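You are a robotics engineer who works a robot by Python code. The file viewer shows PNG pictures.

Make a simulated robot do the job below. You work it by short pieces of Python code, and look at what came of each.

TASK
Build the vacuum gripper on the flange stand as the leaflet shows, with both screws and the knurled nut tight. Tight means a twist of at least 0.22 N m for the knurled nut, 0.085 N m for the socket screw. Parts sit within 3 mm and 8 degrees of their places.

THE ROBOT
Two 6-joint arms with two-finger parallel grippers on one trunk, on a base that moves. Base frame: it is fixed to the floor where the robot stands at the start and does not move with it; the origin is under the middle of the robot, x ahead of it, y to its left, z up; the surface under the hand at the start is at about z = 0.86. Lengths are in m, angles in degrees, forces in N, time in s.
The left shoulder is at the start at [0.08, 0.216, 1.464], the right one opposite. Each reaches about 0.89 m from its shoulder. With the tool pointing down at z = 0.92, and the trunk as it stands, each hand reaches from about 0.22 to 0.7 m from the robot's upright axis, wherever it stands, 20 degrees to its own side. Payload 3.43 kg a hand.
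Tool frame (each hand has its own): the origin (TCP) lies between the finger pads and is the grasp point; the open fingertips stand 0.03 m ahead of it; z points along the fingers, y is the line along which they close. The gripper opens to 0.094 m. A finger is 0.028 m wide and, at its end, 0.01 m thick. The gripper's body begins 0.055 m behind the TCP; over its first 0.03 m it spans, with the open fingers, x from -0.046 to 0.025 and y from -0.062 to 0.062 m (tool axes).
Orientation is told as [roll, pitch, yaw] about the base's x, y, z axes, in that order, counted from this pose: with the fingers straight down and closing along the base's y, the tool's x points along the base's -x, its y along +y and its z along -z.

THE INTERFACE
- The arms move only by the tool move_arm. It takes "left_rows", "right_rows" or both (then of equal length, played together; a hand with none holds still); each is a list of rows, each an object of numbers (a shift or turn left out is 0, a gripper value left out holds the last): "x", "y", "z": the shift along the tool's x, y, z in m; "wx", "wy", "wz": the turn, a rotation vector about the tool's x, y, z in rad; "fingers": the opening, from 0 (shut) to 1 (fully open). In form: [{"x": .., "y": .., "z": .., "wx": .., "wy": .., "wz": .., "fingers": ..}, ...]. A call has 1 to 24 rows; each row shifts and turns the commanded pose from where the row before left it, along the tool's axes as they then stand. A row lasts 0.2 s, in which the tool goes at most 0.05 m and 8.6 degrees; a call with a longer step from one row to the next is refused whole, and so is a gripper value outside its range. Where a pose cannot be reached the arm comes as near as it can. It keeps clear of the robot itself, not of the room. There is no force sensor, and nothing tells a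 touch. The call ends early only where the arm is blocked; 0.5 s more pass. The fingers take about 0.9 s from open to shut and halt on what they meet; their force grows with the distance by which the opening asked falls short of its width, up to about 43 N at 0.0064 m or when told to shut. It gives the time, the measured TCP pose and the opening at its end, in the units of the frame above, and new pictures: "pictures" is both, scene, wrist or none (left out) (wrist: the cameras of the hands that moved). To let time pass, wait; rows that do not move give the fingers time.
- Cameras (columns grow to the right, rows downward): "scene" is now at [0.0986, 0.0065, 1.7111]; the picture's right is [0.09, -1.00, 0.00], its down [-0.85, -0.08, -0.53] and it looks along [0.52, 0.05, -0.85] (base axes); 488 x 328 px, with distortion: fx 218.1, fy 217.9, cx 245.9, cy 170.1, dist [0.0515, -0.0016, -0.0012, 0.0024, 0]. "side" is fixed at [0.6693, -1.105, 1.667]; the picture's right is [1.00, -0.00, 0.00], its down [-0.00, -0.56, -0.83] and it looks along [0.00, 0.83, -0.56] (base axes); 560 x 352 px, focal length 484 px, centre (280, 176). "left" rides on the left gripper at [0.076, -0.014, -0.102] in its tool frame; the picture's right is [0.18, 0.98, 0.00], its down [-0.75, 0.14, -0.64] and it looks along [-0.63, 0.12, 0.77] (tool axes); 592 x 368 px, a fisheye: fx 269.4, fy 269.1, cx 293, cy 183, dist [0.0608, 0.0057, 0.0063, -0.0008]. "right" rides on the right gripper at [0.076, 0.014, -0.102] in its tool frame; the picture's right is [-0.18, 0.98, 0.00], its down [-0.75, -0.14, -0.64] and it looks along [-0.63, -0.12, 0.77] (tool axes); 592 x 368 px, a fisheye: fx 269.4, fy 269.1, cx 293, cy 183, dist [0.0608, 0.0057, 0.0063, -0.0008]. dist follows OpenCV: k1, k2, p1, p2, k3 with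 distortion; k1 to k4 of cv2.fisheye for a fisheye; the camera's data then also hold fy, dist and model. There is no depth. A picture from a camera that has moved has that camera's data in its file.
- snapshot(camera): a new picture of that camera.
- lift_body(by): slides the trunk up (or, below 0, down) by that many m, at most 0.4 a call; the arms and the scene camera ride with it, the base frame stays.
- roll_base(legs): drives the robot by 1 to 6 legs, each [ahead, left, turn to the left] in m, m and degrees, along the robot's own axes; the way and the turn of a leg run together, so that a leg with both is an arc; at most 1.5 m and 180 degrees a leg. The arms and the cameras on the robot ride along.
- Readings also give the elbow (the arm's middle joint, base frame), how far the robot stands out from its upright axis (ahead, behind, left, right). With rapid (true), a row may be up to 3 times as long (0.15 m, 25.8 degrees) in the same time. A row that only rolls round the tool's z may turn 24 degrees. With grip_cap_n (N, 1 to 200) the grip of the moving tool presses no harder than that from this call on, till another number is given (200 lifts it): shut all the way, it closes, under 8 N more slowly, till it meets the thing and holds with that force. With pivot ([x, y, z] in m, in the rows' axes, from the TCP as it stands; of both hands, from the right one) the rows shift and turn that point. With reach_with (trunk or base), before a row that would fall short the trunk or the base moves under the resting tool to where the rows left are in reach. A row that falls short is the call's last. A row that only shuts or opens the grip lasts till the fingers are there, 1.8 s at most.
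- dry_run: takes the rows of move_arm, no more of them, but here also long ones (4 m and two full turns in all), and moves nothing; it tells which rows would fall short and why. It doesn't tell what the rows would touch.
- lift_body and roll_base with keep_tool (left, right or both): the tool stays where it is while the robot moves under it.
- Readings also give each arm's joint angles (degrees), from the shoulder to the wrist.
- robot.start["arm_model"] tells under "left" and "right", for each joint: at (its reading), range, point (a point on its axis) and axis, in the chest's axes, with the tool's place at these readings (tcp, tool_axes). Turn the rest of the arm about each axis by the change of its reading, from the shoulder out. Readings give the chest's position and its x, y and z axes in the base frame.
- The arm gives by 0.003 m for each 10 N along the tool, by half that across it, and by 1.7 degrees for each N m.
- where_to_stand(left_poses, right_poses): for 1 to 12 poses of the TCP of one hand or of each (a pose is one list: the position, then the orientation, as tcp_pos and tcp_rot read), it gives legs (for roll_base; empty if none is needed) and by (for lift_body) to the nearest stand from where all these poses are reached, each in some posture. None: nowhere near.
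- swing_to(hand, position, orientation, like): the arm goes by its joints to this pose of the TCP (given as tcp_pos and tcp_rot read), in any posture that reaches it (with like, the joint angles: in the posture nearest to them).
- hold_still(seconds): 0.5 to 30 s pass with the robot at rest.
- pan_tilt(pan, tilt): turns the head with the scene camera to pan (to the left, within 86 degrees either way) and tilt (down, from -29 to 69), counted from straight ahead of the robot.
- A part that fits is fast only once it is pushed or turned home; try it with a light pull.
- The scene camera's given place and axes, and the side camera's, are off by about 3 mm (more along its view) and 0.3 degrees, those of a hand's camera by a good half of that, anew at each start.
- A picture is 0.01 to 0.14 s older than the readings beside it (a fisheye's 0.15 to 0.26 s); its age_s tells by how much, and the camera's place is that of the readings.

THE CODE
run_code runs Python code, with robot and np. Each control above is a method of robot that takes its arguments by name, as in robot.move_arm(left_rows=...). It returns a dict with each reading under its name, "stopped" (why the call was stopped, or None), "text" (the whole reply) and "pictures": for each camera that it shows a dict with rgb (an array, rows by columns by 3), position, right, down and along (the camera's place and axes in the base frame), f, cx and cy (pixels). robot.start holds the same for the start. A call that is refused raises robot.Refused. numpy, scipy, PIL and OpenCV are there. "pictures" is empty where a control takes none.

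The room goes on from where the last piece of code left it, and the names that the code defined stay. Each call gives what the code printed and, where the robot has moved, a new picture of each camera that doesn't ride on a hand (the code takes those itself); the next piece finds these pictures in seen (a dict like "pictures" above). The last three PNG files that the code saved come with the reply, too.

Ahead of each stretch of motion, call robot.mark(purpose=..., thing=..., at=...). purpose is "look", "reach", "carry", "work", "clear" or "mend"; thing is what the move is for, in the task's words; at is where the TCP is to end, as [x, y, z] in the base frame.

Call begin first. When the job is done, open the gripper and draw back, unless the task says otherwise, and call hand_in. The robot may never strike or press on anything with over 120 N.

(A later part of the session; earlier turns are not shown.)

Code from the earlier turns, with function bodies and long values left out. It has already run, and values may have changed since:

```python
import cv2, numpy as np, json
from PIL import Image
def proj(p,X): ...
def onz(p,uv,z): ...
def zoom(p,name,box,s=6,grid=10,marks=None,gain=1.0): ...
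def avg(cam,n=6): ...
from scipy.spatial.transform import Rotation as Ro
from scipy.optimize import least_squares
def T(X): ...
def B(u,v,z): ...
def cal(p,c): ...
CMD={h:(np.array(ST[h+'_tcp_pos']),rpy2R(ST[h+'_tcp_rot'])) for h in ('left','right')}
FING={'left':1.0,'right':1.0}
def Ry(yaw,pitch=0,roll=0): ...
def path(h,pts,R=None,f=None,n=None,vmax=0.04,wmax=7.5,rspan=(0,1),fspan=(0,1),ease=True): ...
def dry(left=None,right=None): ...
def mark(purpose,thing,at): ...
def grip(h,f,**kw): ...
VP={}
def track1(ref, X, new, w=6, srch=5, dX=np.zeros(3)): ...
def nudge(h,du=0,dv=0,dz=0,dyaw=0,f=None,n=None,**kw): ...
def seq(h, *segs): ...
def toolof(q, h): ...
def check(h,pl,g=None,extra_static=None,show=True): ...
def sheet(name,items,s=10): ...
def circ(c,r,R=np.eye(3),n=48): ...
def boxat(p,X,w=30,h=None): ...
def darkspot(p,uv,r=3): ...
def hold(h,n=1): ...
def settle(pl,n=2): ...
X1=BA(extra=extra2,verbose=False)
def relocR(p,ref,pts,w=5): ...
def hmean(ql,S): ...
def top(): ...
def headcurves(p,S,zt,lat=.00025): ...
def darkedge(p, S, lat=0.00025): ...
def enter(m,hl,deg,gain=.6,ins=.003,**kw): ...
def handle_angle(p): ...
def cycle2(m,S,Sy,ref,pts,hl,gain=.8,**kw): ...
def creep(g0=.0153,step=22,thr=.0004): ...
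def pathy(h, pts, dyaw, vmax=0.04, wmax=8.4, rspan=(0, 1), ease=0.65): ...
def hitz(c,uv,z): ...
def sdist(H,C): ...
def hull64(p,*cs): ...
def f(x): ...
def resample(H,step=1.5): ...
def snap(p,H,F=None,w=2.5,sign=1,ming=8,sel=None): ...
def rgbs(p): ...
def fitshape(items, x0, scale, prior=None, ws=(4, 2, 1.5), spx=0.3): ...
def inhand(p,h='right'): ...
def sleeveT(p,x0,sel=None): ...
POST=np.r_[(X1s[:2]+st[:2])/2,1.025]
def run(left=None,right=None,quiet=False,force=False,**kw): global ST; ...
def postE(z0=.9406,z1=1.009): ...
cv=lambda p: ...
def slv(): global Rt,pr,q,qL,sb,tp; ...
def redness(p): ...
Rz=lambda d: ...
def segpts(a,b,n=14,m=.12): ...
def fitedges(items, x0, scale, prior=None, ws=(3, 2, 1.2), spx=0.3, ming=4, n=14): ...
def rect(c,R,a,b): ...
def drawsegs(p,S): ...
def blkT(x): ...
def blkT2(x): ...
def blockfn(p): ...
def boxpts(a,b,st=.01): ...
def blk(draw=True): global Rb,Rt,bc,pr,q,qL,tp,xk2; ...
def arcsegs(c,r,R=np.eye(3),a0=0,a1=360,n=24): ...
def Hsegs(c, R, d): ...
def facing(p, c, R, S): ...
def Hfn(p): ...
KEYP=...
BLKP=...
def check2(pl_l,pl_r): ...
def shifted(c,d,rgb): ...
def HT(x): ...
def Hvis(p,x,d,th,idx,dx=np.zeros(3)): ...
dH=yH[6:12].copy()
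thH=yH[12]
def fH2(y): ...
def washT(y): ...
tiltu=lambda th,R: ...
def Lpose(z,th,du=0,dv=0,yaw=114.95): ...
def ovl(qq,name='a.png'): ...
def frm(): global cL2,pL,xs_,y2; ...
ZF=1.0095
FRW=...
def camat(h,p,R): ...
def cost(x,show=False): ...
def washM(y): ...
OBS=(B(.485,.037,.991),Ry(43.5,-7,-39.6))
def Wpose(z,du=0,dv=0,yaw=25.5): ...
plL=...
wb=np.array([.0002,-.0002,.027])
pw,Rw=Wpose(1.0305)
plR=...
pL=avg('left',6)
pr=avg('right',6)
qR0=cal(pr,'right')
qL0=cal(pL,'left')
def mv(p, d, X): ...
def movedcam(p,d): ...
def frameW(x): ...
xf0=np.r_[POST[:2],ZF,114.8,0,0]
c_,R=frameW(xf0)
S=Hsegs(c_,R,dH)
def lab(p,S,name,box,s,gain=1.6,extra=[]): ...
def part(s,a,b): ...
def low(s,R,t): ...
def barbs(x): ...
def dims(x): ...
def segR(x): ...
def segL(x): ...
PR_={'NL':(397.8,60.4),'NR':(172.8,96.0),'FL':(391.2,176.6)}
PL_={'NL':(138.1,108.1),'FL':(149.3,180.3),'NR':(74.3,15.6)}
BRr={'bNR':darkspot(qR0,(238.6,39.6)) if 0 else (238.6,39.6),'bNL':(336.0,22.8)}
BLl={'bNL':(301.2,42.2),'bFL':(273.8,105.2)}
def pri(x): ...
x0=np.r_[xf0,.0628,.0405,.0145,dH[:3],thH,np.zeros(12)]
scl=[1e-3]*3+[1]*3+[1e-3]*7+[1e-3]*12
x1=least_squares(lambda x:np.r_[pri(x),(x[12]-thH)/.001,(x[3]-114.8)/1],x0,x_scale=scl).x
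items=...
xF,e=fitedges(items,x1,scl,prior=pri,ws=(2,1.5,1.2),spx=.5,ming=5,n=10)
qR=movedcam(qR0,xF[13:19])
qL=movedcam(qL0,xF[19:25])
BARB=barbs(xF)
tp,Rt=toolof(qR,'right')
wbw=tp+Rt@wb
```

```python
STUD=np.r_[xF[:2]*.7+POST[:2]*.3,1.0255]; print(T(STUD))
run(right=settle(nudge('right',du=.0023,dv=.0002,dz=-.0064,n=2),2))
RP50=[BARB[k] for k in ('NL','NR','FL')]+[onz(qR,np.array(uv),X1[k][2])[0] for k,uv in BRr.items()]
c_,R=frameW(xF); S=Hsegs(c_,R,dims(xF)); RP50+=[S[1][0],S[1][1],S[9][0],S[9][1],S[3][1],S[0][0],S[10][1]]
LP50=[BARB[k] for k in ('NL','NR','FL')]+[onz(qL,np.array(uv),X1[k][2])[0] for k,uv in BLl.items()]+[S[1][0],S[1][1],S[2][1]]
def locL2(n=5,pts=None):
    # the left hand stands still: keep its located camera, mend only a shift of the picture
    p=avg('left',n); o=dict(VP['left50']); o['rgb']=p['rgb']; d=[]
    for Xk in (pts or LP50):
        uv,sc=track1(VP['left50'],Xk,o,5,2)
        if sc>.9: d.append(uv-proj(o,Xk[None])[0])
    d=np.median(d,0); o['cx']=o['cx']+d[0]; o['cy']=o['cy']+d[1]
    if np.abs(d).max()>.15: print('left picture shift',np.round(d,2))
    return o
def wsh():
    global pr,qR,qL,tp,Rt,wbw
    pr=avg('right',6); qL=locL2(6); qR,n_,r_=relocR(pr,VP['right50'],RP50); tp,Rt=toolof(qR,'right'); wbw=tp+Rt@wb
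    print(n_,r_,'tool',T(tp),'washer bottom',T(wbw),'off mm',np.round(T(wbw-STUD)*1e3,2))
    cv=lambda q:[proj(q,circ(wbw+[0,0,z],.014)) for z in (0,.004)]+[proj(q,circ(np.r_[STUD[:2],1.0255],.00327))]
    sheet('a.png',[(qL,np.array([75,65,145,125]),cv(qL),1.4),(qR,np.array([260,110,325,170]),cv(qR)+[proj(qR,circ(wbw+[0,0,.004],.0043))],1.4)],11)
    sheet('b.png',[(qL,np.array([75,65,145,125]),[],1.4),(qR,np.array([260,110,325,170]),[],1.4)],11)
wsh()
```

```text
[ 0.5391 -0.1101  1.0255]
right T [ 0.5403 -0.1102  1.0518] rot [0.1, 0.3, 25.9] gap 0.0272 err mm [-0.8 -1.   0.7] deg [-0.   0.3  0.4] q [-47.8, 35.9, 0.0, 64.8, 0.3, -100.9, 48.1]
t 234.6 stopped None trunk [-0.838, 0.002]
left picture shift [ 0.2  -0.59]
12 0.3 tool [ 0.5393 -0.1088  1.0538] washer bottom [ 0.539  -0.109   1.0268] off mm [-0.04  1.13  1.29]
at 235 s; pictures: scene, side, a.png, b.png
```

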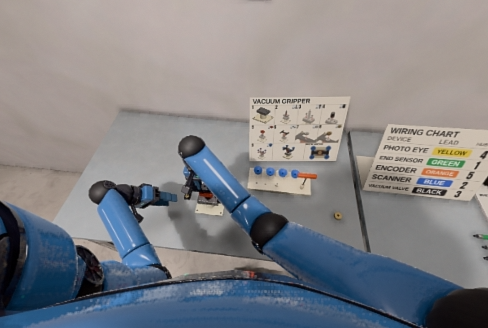

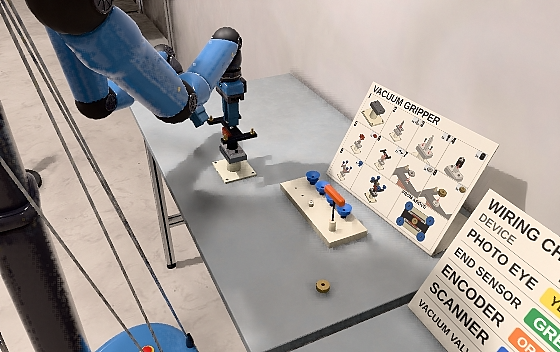

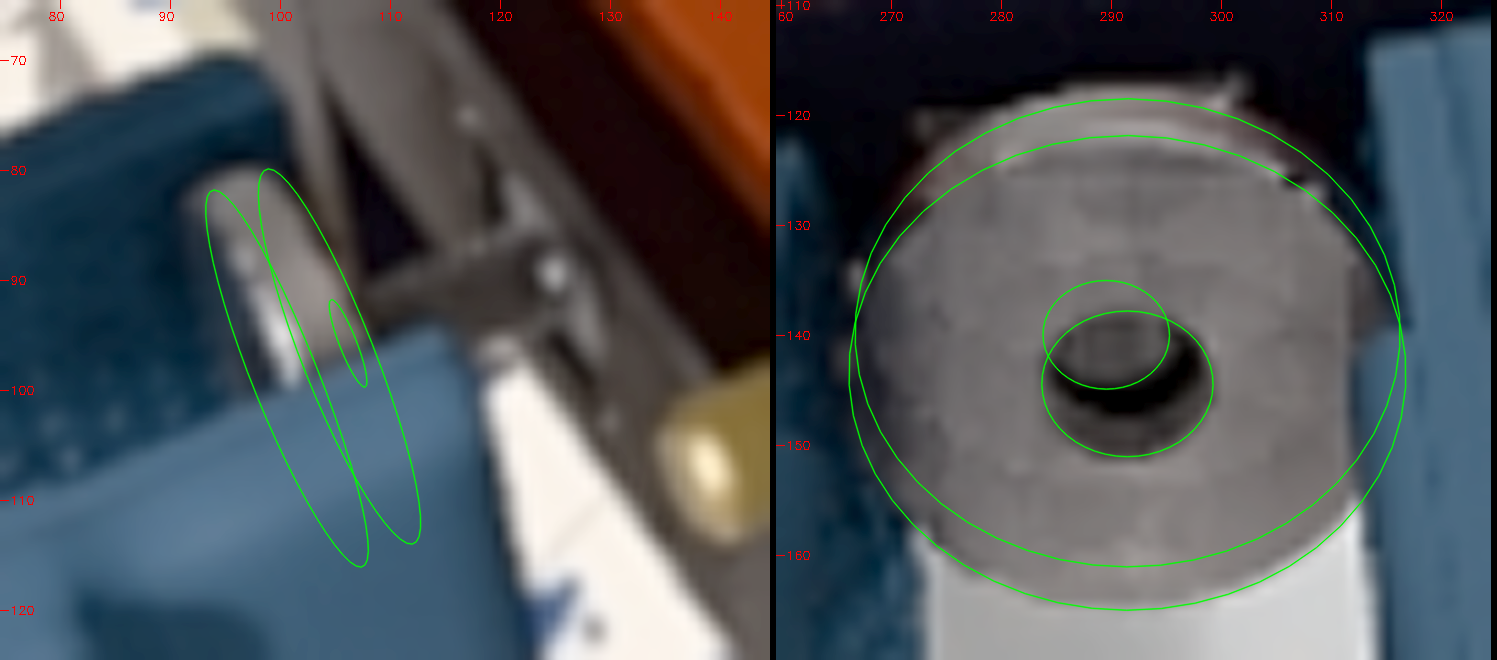

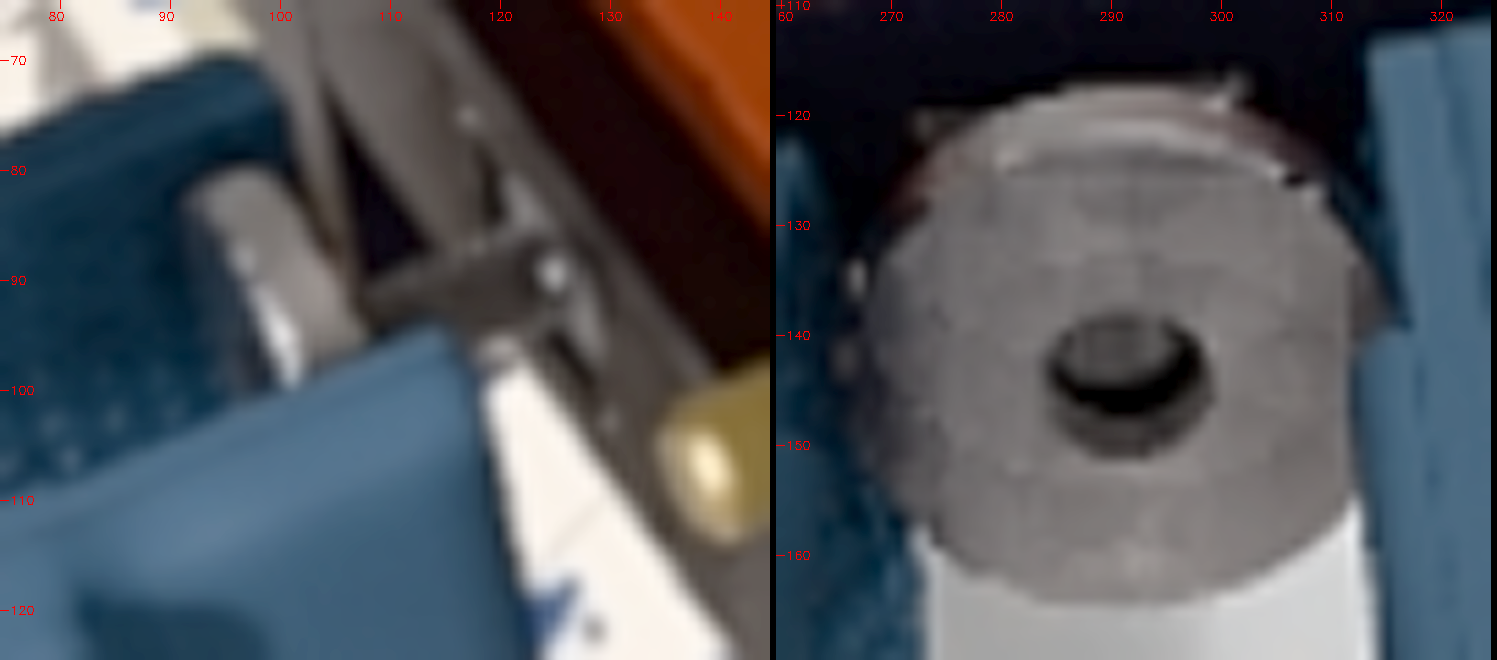

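```python
STUD=np.r_[B(.5389,-.1096,0)[:2],1.0255]
run(right=seq('right',lambda:nudge('right',dv=-.0006,dz=-.001,n=1),lambda:nudge('right',dz=-.005,n=2),hold('right',2)))
wsh()
```

```text
right T [ 0.5402 -0.1097  1.0458] rot [0.1, 0.3, 25.9] gap 0.0272 err mm [-0.9  0.2  0.7] deg [-0.   0.3  0.4] q [-47.8, 35.7, 0.0, 64.2, 0.2, -99.9, 48.0]
t 235.7 stopped None trunk [-0.838, 0.002]
left picture shift [ 0.23 -0.69]
10 0.53 tool [ 0.5395 -0.1098  1.0479] washer bottom [ 0.5392 -0.1099  1.0209] off mm [ 0.33 -0.34 -4.57]
at 236 s; pictures: scene, side, a.png, b.png
```

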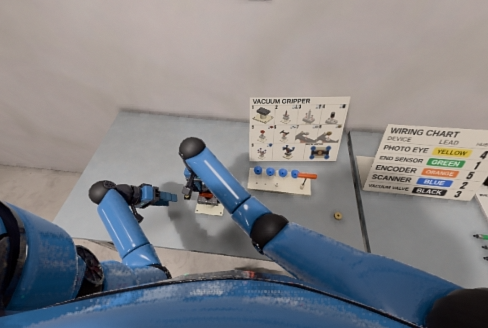

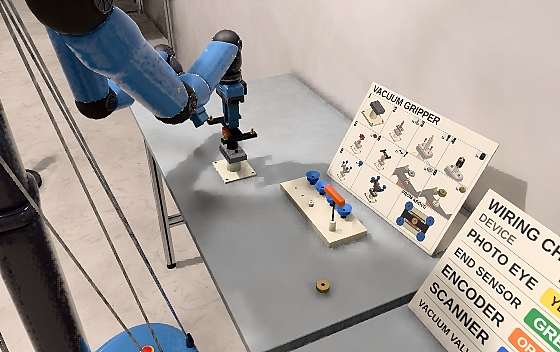

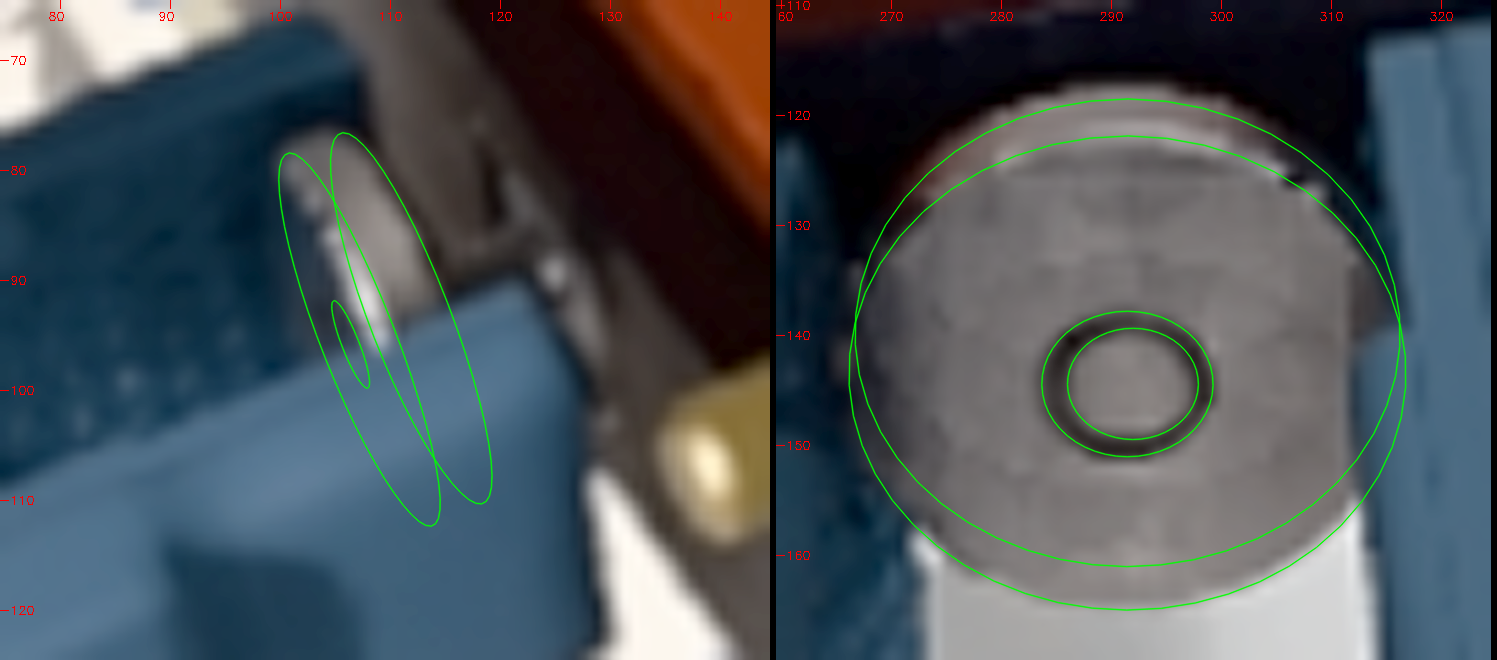

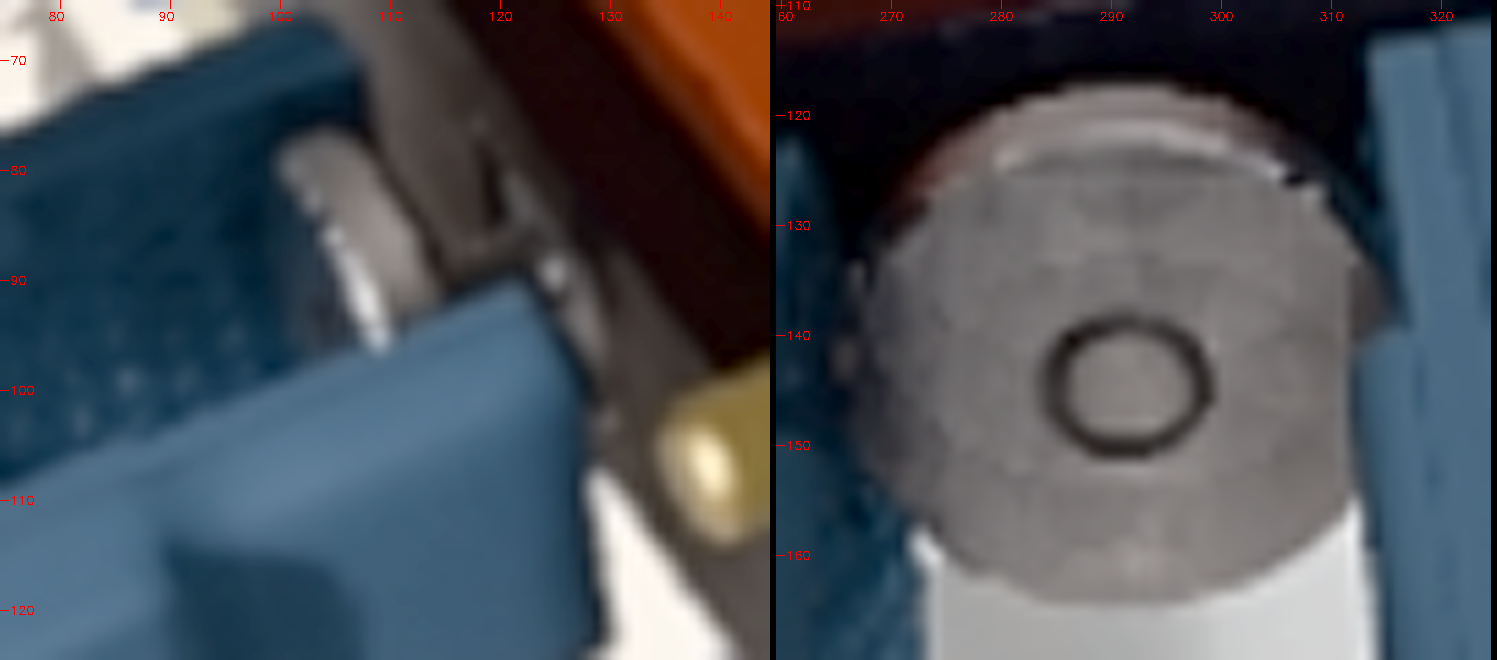

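```python
STUD=np.r_[B(.5391,-.1098,0)[:2],1.0252]
run(right=settle(nudge('right',dz=-.0074,n=2),1)); wsh()
Nc=X1['nut']; print(T(Nc))
ps=cal(avg('side',8),'side'); VP['side52']=ps
vs=[VP['right45'],VP['right1'],VP['right8'],VP['right27'],ps]
sheet('b.png',[(p,boxat(p,Nc,18),[proj(p,Nc[None])],1.2) for p in vs],8)
```

```text
right T [ 0.5398 -0.1103  1.0406] rot [0.0, 0.0, 25.8] gap 0.0272 err mm [-1.3 -0.5  2.9] deg [-0.  -0.   0.3] q [-47.9, 35.6, 0.0, 63.2, 0.0, -98.8, 48.1]
t 236.6 stopped None trunk [-0.838, 0.002]
left picture shift [ 0.59 -0.34]
10 1.0 tool [ 0.5395 -0.1097  1.0418] washer bottom [ 0.5393 -0.1099  1.0148] off mm [  0.17  -0.11 -10.38]
[ 0.539  -0.648   0.8758]
at 237 s; pictures: scene, side, a.png, b.png
```

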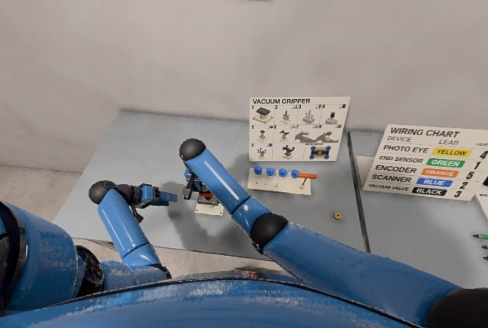

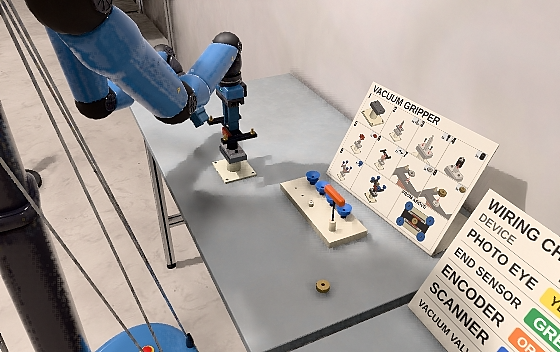

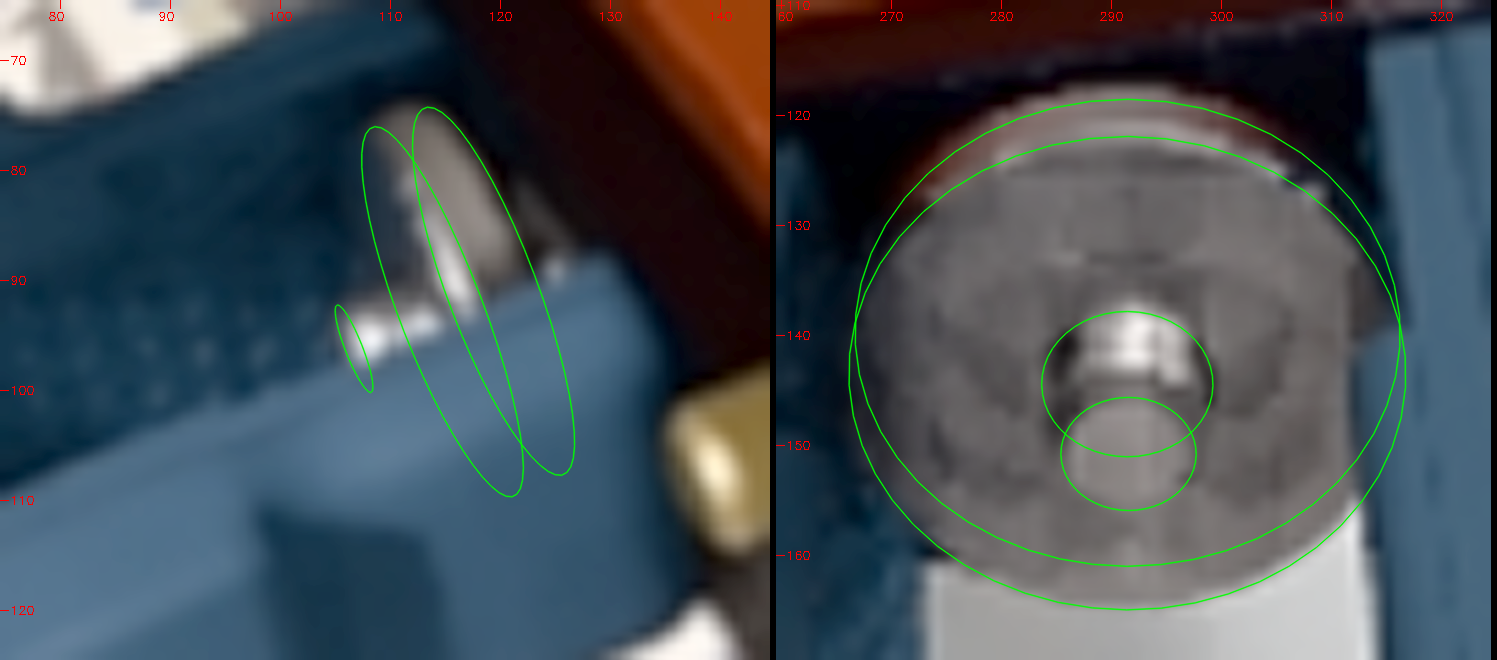

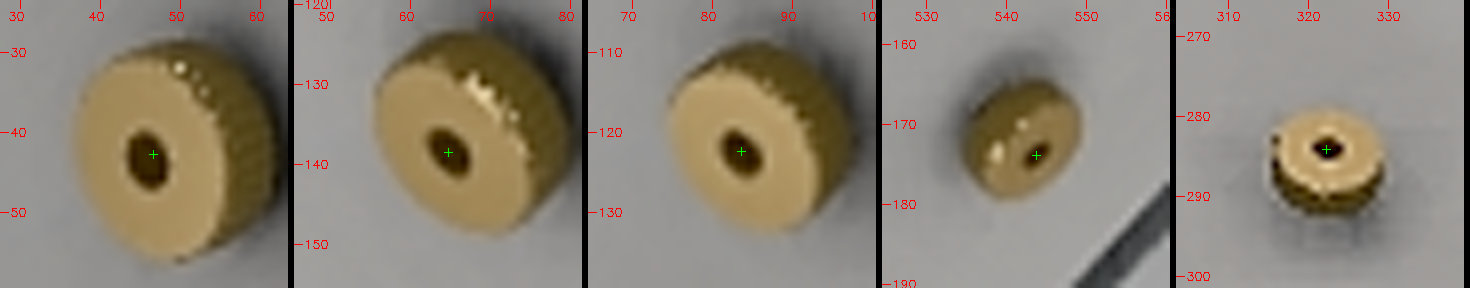

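```python
def brass(p):
    a=p['rgb'].astype(float); return 200*(a[...,0]-a[...,2])/(a[...,0]+a[...,2]+20)
def nutS(p):
    def fn(x):
        d=p['position']-x[:3]; az=np.degrees(np.arctan2(d[1],d[0]))
        return arcsegs(x[:3],x[3],a0=az+100,a1=az+260,n=8)+arcsegs(x[:3],x[3],a0=az-70,a1=az+70,n=8)+arcsegs(x[:3]-[0,0,x[4]],x[3],a0=az-70,a1=az+70,n=8)+arcsegs(x[:3],x[5],n=8)
    return fn
vs=[VP['right45'],VP['right1'],VP['right8'],VP['right27'],ps]
xn,e=fitedges([(p,nutS(p)) for p in vs],np.r_[Nc,.015,.012,.004],[1e-3]*6,ws=(2,1.5,1.2),n=3); print(T(xn[:3]),np.round(xn[3:]*1e3,2))
sheet('b.png',[(p,boxat(p,Nc,18),drawsegs(p,nutS(p)(xn))+[proj(p,circ(np.r_[xn[:2],.860],.008))],1.2) for p in vs],8)
p=VP['right22']; zoom(p,'a.png',(0,60,200,260),5)
```

```text
[ 0.5392 -0.6483  0.8757] [14.79 10.94  4.12]
at 237 s; pictures: b.png, a.png
```

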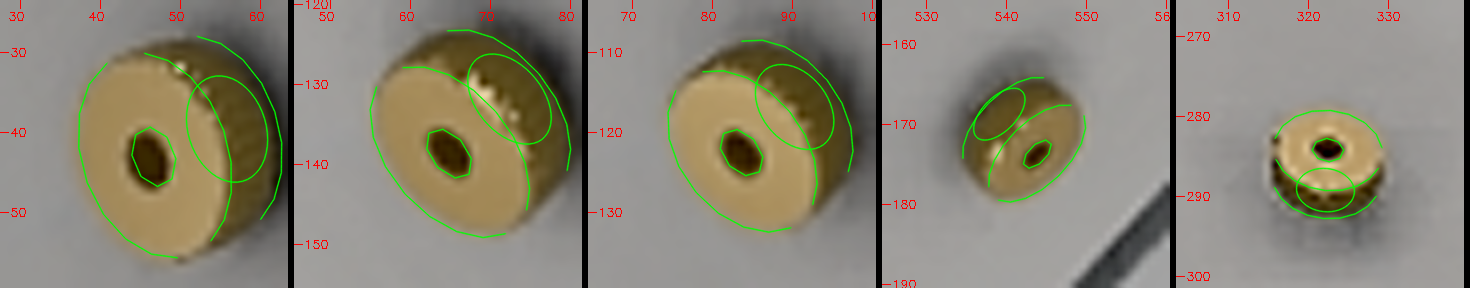

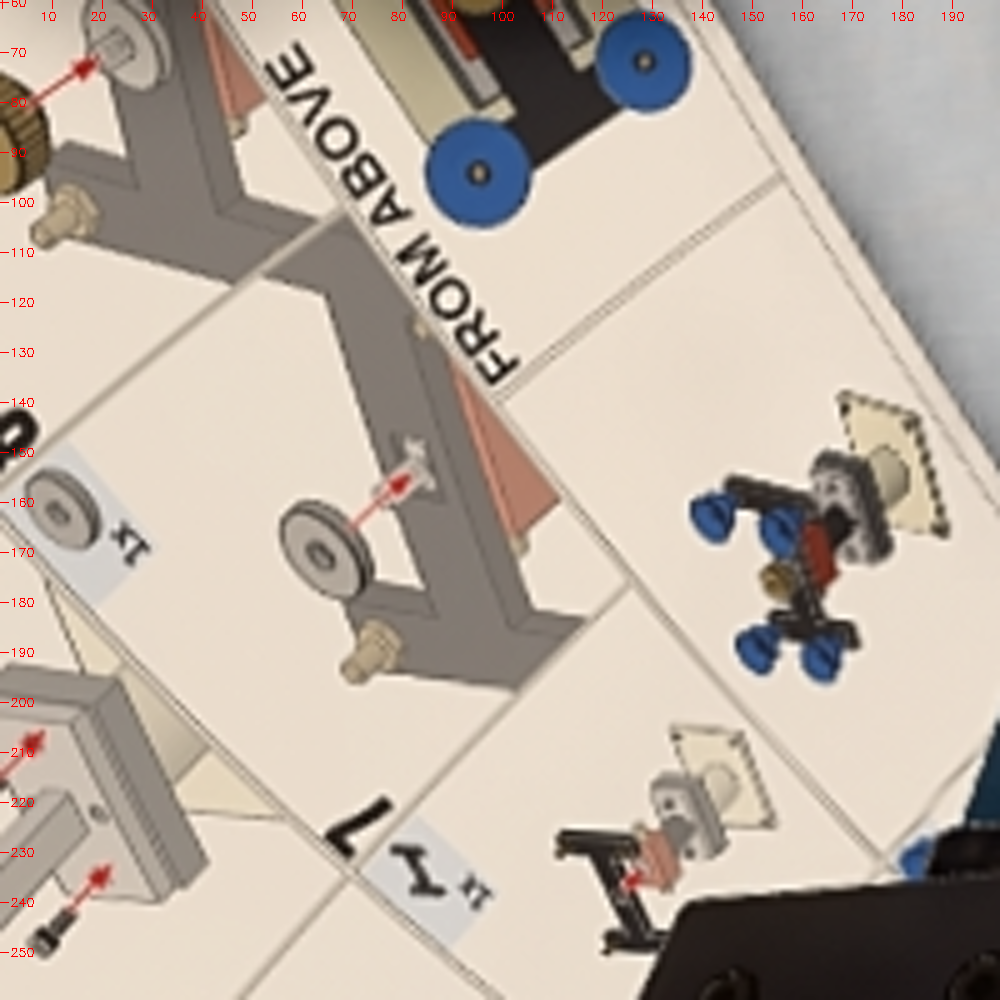

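```python
print('chart corner',T(onz(VP['right45'],np.array([50.,156.]),.862)[0]))
NC=np.r_[xn[:2],.8967]
sv=FING['right']; FING['right']=.52
p0=CMD['right'][0]+[0,0,.0025]; svc=CMD['right']; CMD['right']=(p0,svc[1])
plR=settle(path('right',[p0+B(0,-.002,.022),B(.545,-.175,1.069),B(.552,-.32,1.04),B(.546,-.55,.975),NC+B(0,.006,.03),NC],R=Ry(115),rspan=(.12,.9),vmax=.047,wmax=8),1)
check('right',plR,extra_static=[FRW,BLKP,KEYP]); CMD['right']=svc; FING['right']=sv
```

```text
chart corner [ 0.6787 -0.7762  0.862 ]
[[  0.541  -0.111   1.057  25.5     0.072   0.009 102.204   0.609]
 [  0.541  -0.117   1.065  25.5     0.081   0.011 104.069   0.602]
 [  0.543  -0.144   1.068  25.5     0.106   0.012 106.996   0.583]
 [  0.545  -0.179   1.069  28.711   0.139   0.016 109.754   0.562]
 [  0.547  -0.212   1.066  35.076   0.169   0.012 111.302   0.545]
 [  0.549  -0.249   1.058  42.028   0.203   0.021 111.913   0.529]
 [  0.551  -0.287   1.048  49.438   0.238   0.059 111.796   0.516]
 [  0.552  -0.327   1.038  57.173   0.267   0.096 111.381   0.505]
 [  0.552  -0.368   1.029  65.104   0.298   0.088 110.719   0.495]
 [  0.552  -0.409   1.019  73.101   0.333   0.061 109.654   0.488]
 [  0.55   -0.45    1.008  81.032   0.347   0.05  108.205   0.486]
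 [  0.549  -0.489   0.996  88.767   0.356   0.05  106.417   0.487]
 [  0.547  -0.526   0.984  96.177   0.362   0.046 104.357   0.492]
 [  0.545  -0.561   0.971 103.129   0.367   0.039 102.111   0.5  ]
 [  0.543  -0.597   0.958 109.495   0.373   0.041  99.758   0.51 ]
 [  0.54   -0.626   0.944 115.      0.379   0.057  97.158   0.522]
 [  0.539  -0.641   0.929 115.      0.382   0.07   94.394   0.535]
 [  0.539  -0.646   0.912 115.      0.384   0.074  91.251   0.548]
 [  0.539  -0.648   0.897 115.      0.385   0.076  88.333   0.559]
 [  0.539  -0.648   0.897 115.      0.385   0.076  88.333   0.559]]
at 237 s; pictures: none, as the robot has not moved
```

```python
mark('clear','washer',plR[1][0])
run(right=[(p0,CMD['right'][1],None),(p0,CMD['right'][1],.52)],quiet=True)
qL=locL2(5); sheet('c.png',[(qL,np.array([75,60,155,125]),[proj(qL,circ(np.r_[STUD[:2],z],.014)) for z in (1.0103,1.0143)],1.4)],10)
mark('reach','knurled nut',NC)
run(right=plR)
pr=avg('right',6); cR2=inhand(pr); qL=locL2(6); VP['left53']=qL
def nutT(x): return arcsegs(x[:3],.015,a0=110,a1=250,n=10)+arcsegs(x[:3],.015,a0=-60,a1=60,n=8)+arcsegs(x[:3]+[0,0,x[3]],.015,a0=-60,a1=60,n=8)+arcsegs(x[:3],x[4],n=10)
n1,e=fitedges([(cR2,nutT)],[0,0,.021,.011,.004],[1e-3]*5,ws=(4,3,2,1.2),n=3); print(np.round(n1*1e3,2))
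sheet('a.png',[(cR2,np.array([235,90,350,185]),drawsegs(cR2,nutT(n1)),1.2)],9)
sheet('b.png',[(qL,np.array([75,60,155,125]),[proj(qL,circ(np.r_[STUD[:2],z],.014)) for z in (1.0103,1.0143)],1.4),(qL,np.array([75,60,155,125]),[],1.4)],10)
```

```text
left picture shift [ 0.45 -0.5 ]
right T [ 0.5408 -0.6486  0.8964] rot [0.3, 0.0, 115.3] gap 0.0489 err mm [ 1.5 -0.3 -0.3] deg [-0.1  0.3  0.3] q [18.3, 6.1, 0.0, 82.0, -0.1, -88.1, -107.5]
t 242.0 stopped None trunk [-0.838, 0.002]
left picture shift [ 0.47 -0.4 ]
[-1.78  2.27 22.64 10.85  4.47]
at 242 s; pictures: scene, side, c.png, a.png, b.png
```

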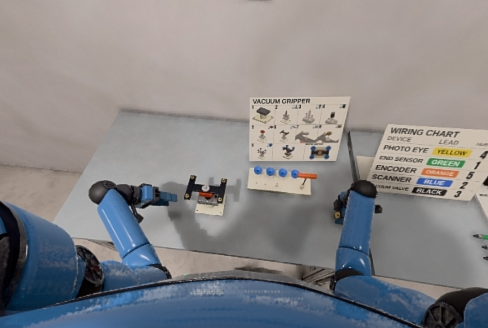

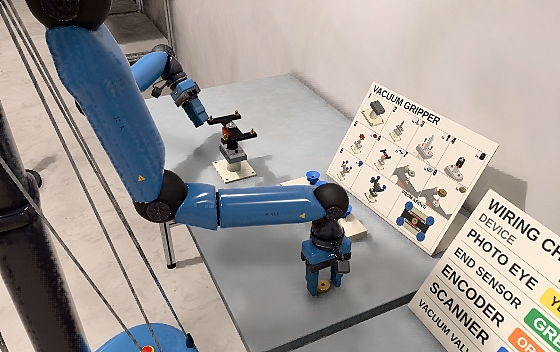

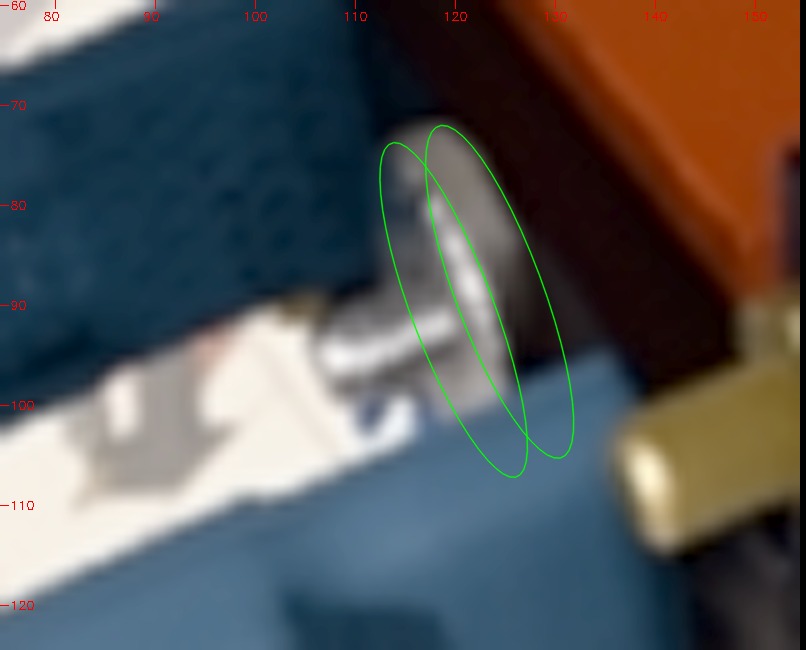

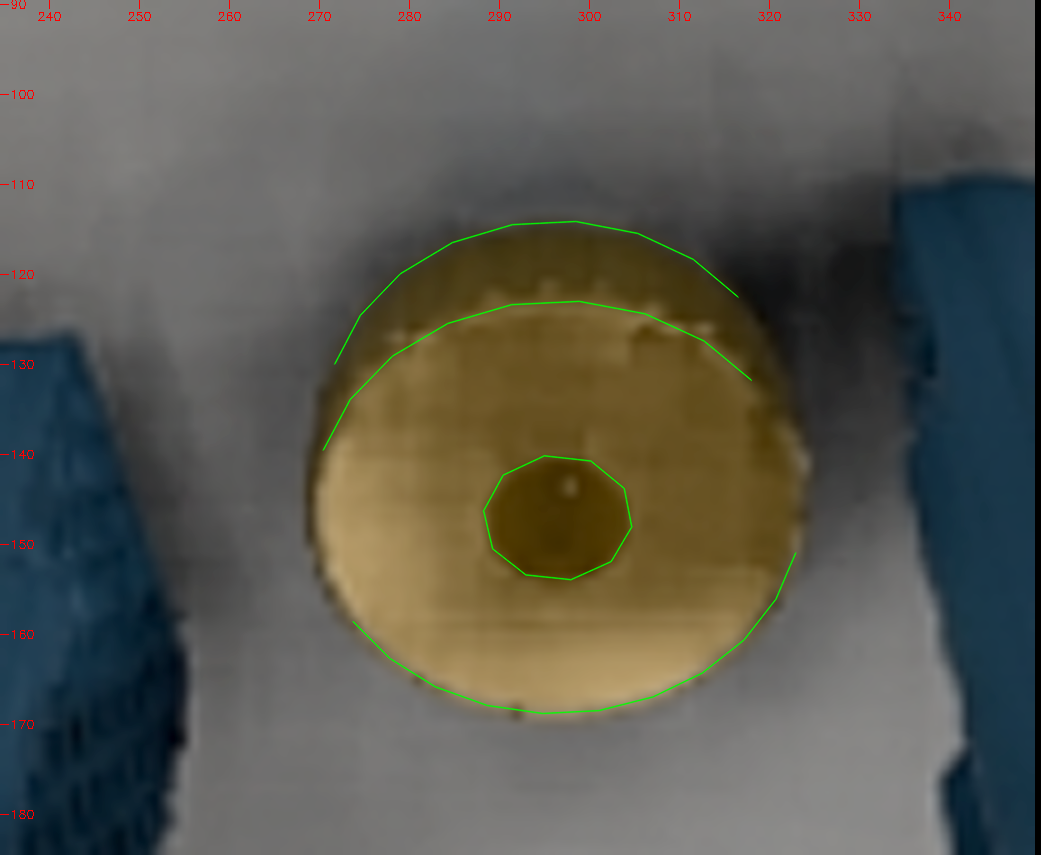

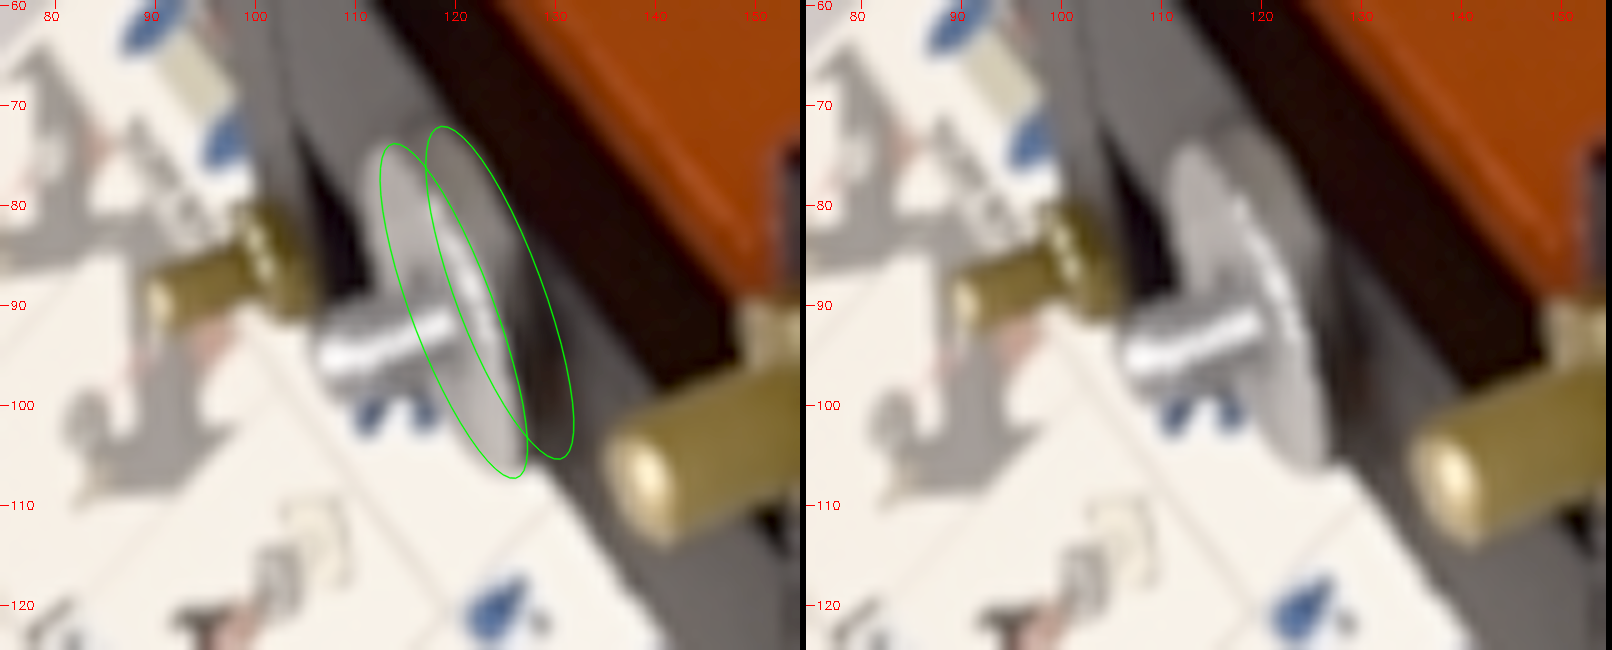

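```python
Rk=CMD['right'][1]; p=CMD['right'][0]+Rk@np.array([-.0015,.0018,.0013])
run(right=[(p,Rk,None),(p,Rk,None),(p,Rk,0.0)],grip_cap_n=18)
pr=avg('right',6); cR2=inhand(pr)
def nutT(x): return arcsegs(x[:3],.015,a0=130,a1=230,n=8)+arcsegs(x[:3],.015,a0=-50,a1=50,n=8)+arcsegs(x[:3]+[0,0,x[3]],.015,a0=-50,a1=50,n=8)+arcsegs(x[:3],x[4],n=10)
n2,e=fitedges([(cR2,nutT)],[0,0,.0213,.011,.0045],[1e-3]*5,ws=(3,2,1.2),n=3); print(np.round(n2*1e3,2))
sheet('a.png',[(cR2,np.array([235,90,350,185]),drawsegs(cR2,nutT(n2)),1.2)],9)
nb=np.array([n2[0],n2[1],.0333])
def Npose(z,du=0,dv=0,yaw=205): R=Ry(yaw); return np.r_[STUD[:2],z]+B(du,dv,0)-R@nb,R
pn,Rn=Npose(1.0305)
plR=settle(path('right',[CMD['right'][0]+[0,0,.03],B(.546,-.55,.975),B(.552,-.32,1.042),B(.545,-.18,1.074),pn+B(.001,-.012,.008),pn],R=Rn,rspan=(.1,.88),vmax=.047,wmax=8),2)
check('right',plR,g=.03,extra_static=[FRW,BLKP,KEYP]); dry(right=plR)
```

```text
right T [ 0.5397 -0.6478  0.8945] rot [0.3, 0.0, 115.3] gap 0.0289 err mm [ 2.3 -1.  -0.9] deg [-0.1  0.3  0.3] q [18.1, 5.9, 0.0, 81.9, -0.1, -87.8, -107.3]
t 243.9 stopped None trunk [-0.838, 0.002]
[ 0.95 -0.05 19.16 10.25  4.36]
[[   0.537   -0.647    0.91   115.       0.384    0.075   90.904    0.548]
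 [   0.537   -0.647    0.927  115.       0.383    0.075   93.882    0.537]
 [   0.538   -0.638    0.94   115.       0.381    0.068   96.425    0.526]
 [   0.541   -0.614    0.953  119.338    0.376    0.051   98.883    0.514]
 [   0.544   -0.578    0.965  125.276    0.37     0.048  101.129    0.504]
 [   0.546   -0.544    0.977  131.777    0.365    0.047  103.267    0.495]
 [   0.548   -0.51     0.989  138.727    0.36     0.054  105.321    0.489]
 [   0.55    -0.474    1.001  146.015    0.353    0.058  107.173    0.486]
 [   0.551   -0.437    1.012  153.528    0.343    0.067  108.772    0.486]
 [   0.552   -0.399    1.022  161.154    0.329    0.095  110.08     0.489]
 [   0.552   -0.36     1.032  168.779    0.293    0.118  111.074    0.496]
 [   0.552   -0.323    1.041  176.292    0.261    0.096  111.752    0.505]
 [   0.551   -0.286    1.052 -176.42     0.233    0.067  112.302    0.515]
 [   0.55    -0.252    1.062 -169.469    0.21     0.034  112.621    0.526]
 [   0.548   -0.219    1.07  -162.969    0.183    0.016  112.304    0.539]
 [   0.546   -0.189    1.074 -157.031    0.157    0.02   111.165    0.554]
 [   0.543   -0.162    1.074 -155.       0.132    0.02   109.353    0.57 ]
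 [   0.541   -0.138    1.073 -155.       0.111    0.017  107.446    0.584]
 [   0.539   -0.121    1.072 -155.       0.095    0.016  105.735    0.595]
 [   0.538   -0.11     1.064 -155.       0.082    0.01   103.427    0.605]
 [   0.538   -0.11     1.064 -155.       0.082    0.01   103.427    0.605]
 [   0.538   -0.11     1.064 -155.       0.082    0.01   103.427    0.605]]
every row is in reach
at 244 s; pictures: scene, side, a.png
```

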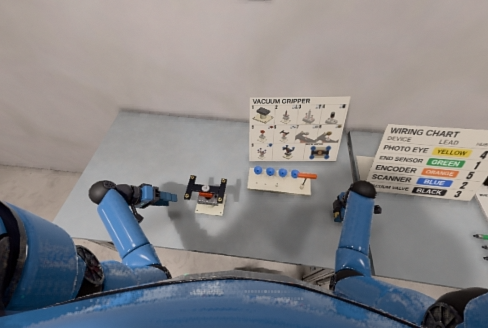

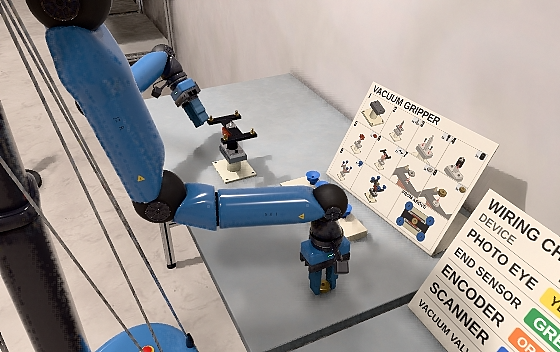

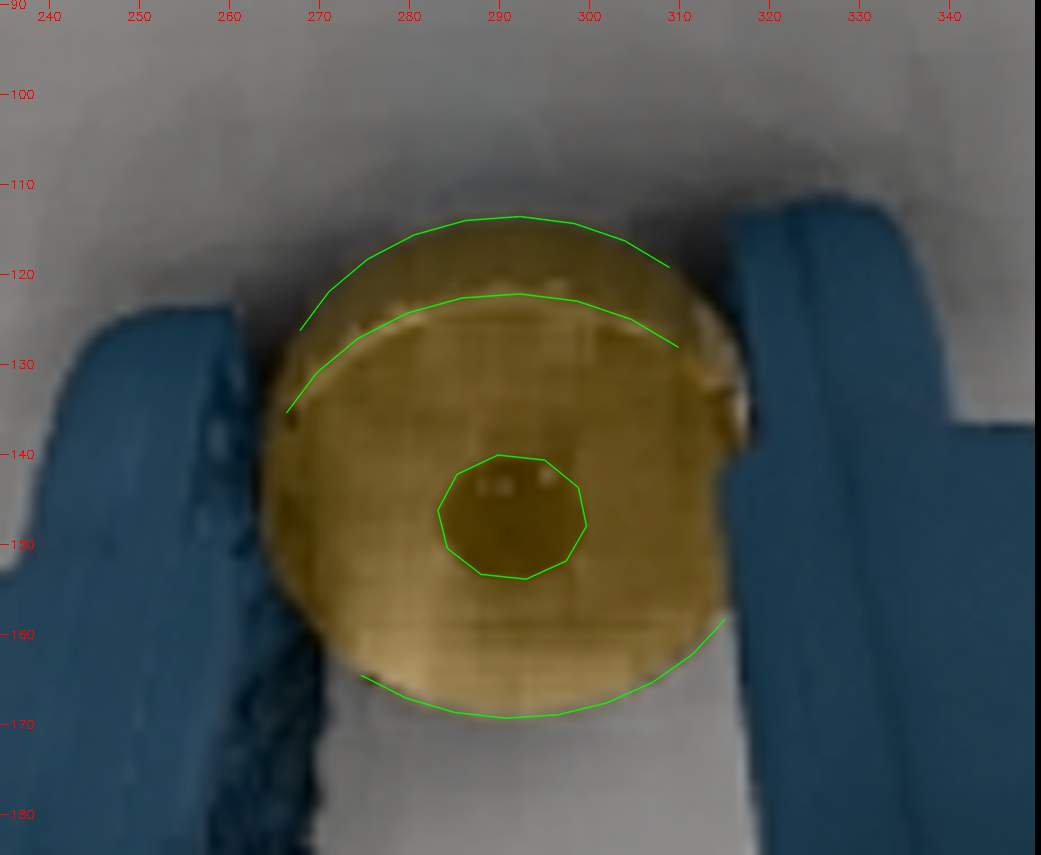

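```python
nb=np.array([.0002,0,.0325]); pn,Rn=Npose(1.0305)
plR=settle(path('right',[CMD['right'][0]+[0,0,.03],B(.546,-.55,.975),B(.552,-.32,1.042),B(.545,-.18,1.074),pn+B(.001,-.012,.008),pn],R=Rn,rspan=(.1,.88),vmax=.047,wmax=8),2)
mark('carry','knurled nut',pn-[0,0,.007])
run(right=plR)
pr=avg('right',6); qR0=cal(pr,'right'); qL=locL2(6)
c_,R=frameW(xF); SF=Hsegs(c_,R,dims(xF)); RF=R
lab(qR0,SF[:12],'a.png',(140,0,430,230),4,extra=[proj(qR0,b[None]) for b in BARB.values()])
zoom(qL,'b.png',(60,55,160,135),10,gain=1.4); print(np.array(facing(qR0,c_,R,SF))*1)
```

```text
right T [ 0.5367 -0.1096  1.0623] rot [-0.3, -0.2, -154.8] gap 0.029 err mm [-2.2  0.2 -0.7] deg [0.2 0.3 0.2] q [-47.9, 35.6, 0.0, 67.3, 0.4, -103.0, -131.1]
t 248.6 stopped None trunk [-0.838, 0.002]
left picture shift [ 0.09 -0.67]
[1 0 0 1 1 1 1 1 0 0 1 0 1 0 0 1]
at 249 s; pictures: scene, side, a.png, b.png
```

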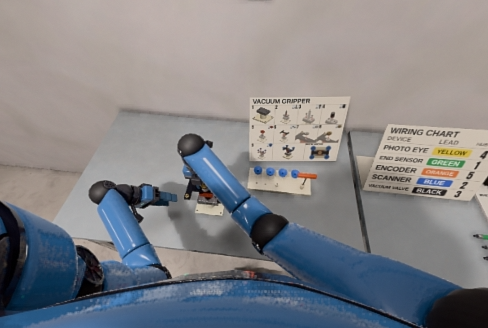

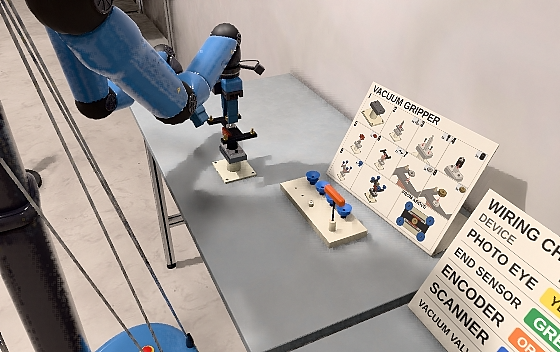

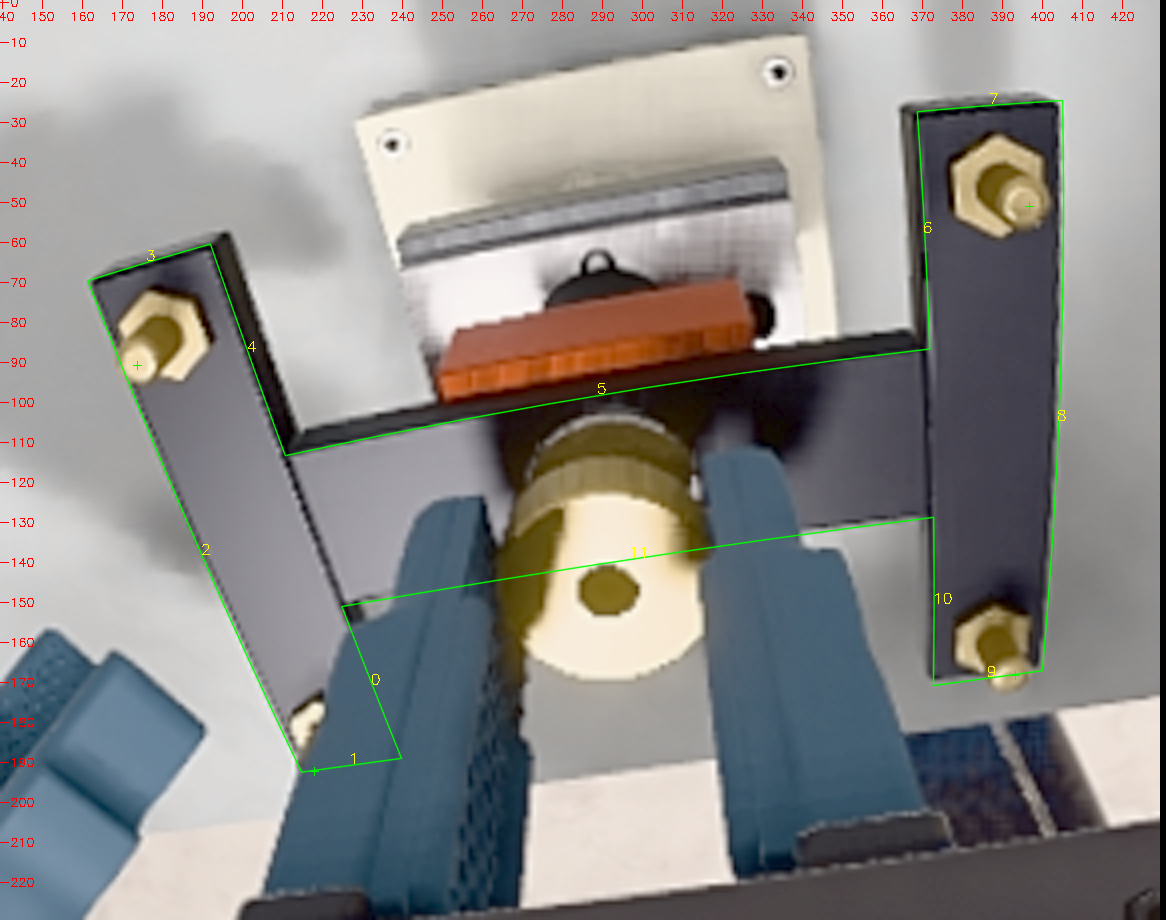

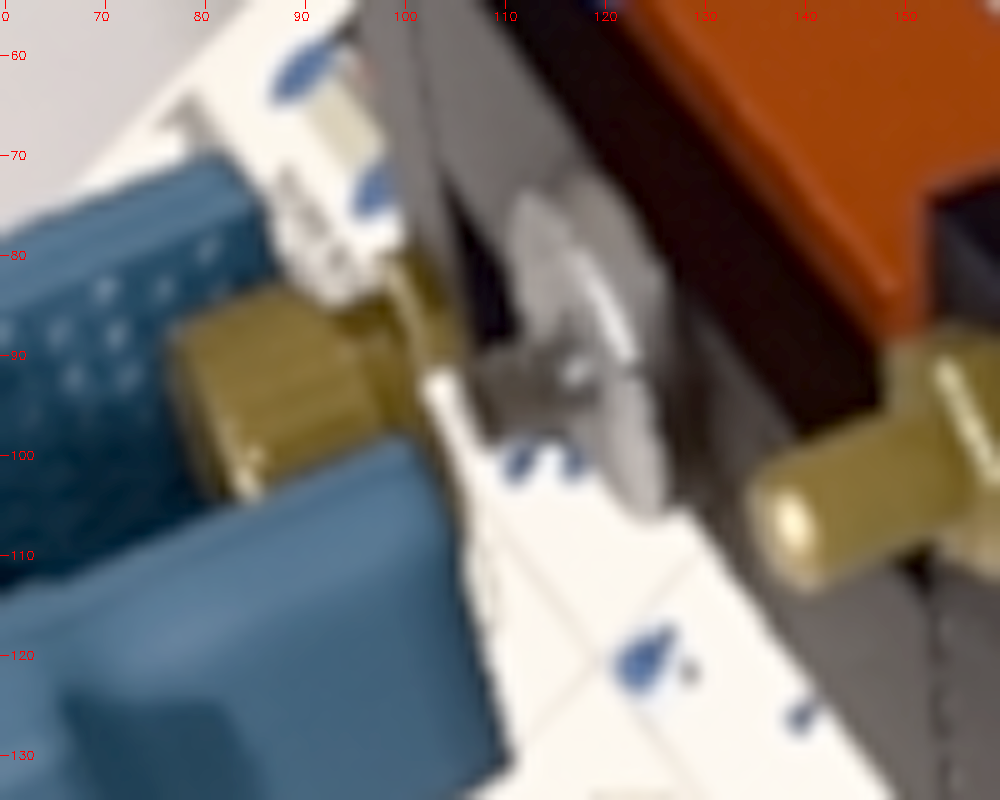

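```python
from matplotlib.path import Path as _P if False else None
```

```text
Traceback (most recent call last):
  File "code141", line 1
    from matplotlib.path import Path as _P if False else None
                                           ^^
SyntaxError: invalid syntax
at 249 s; pictures: none, as the robot has not moved
```

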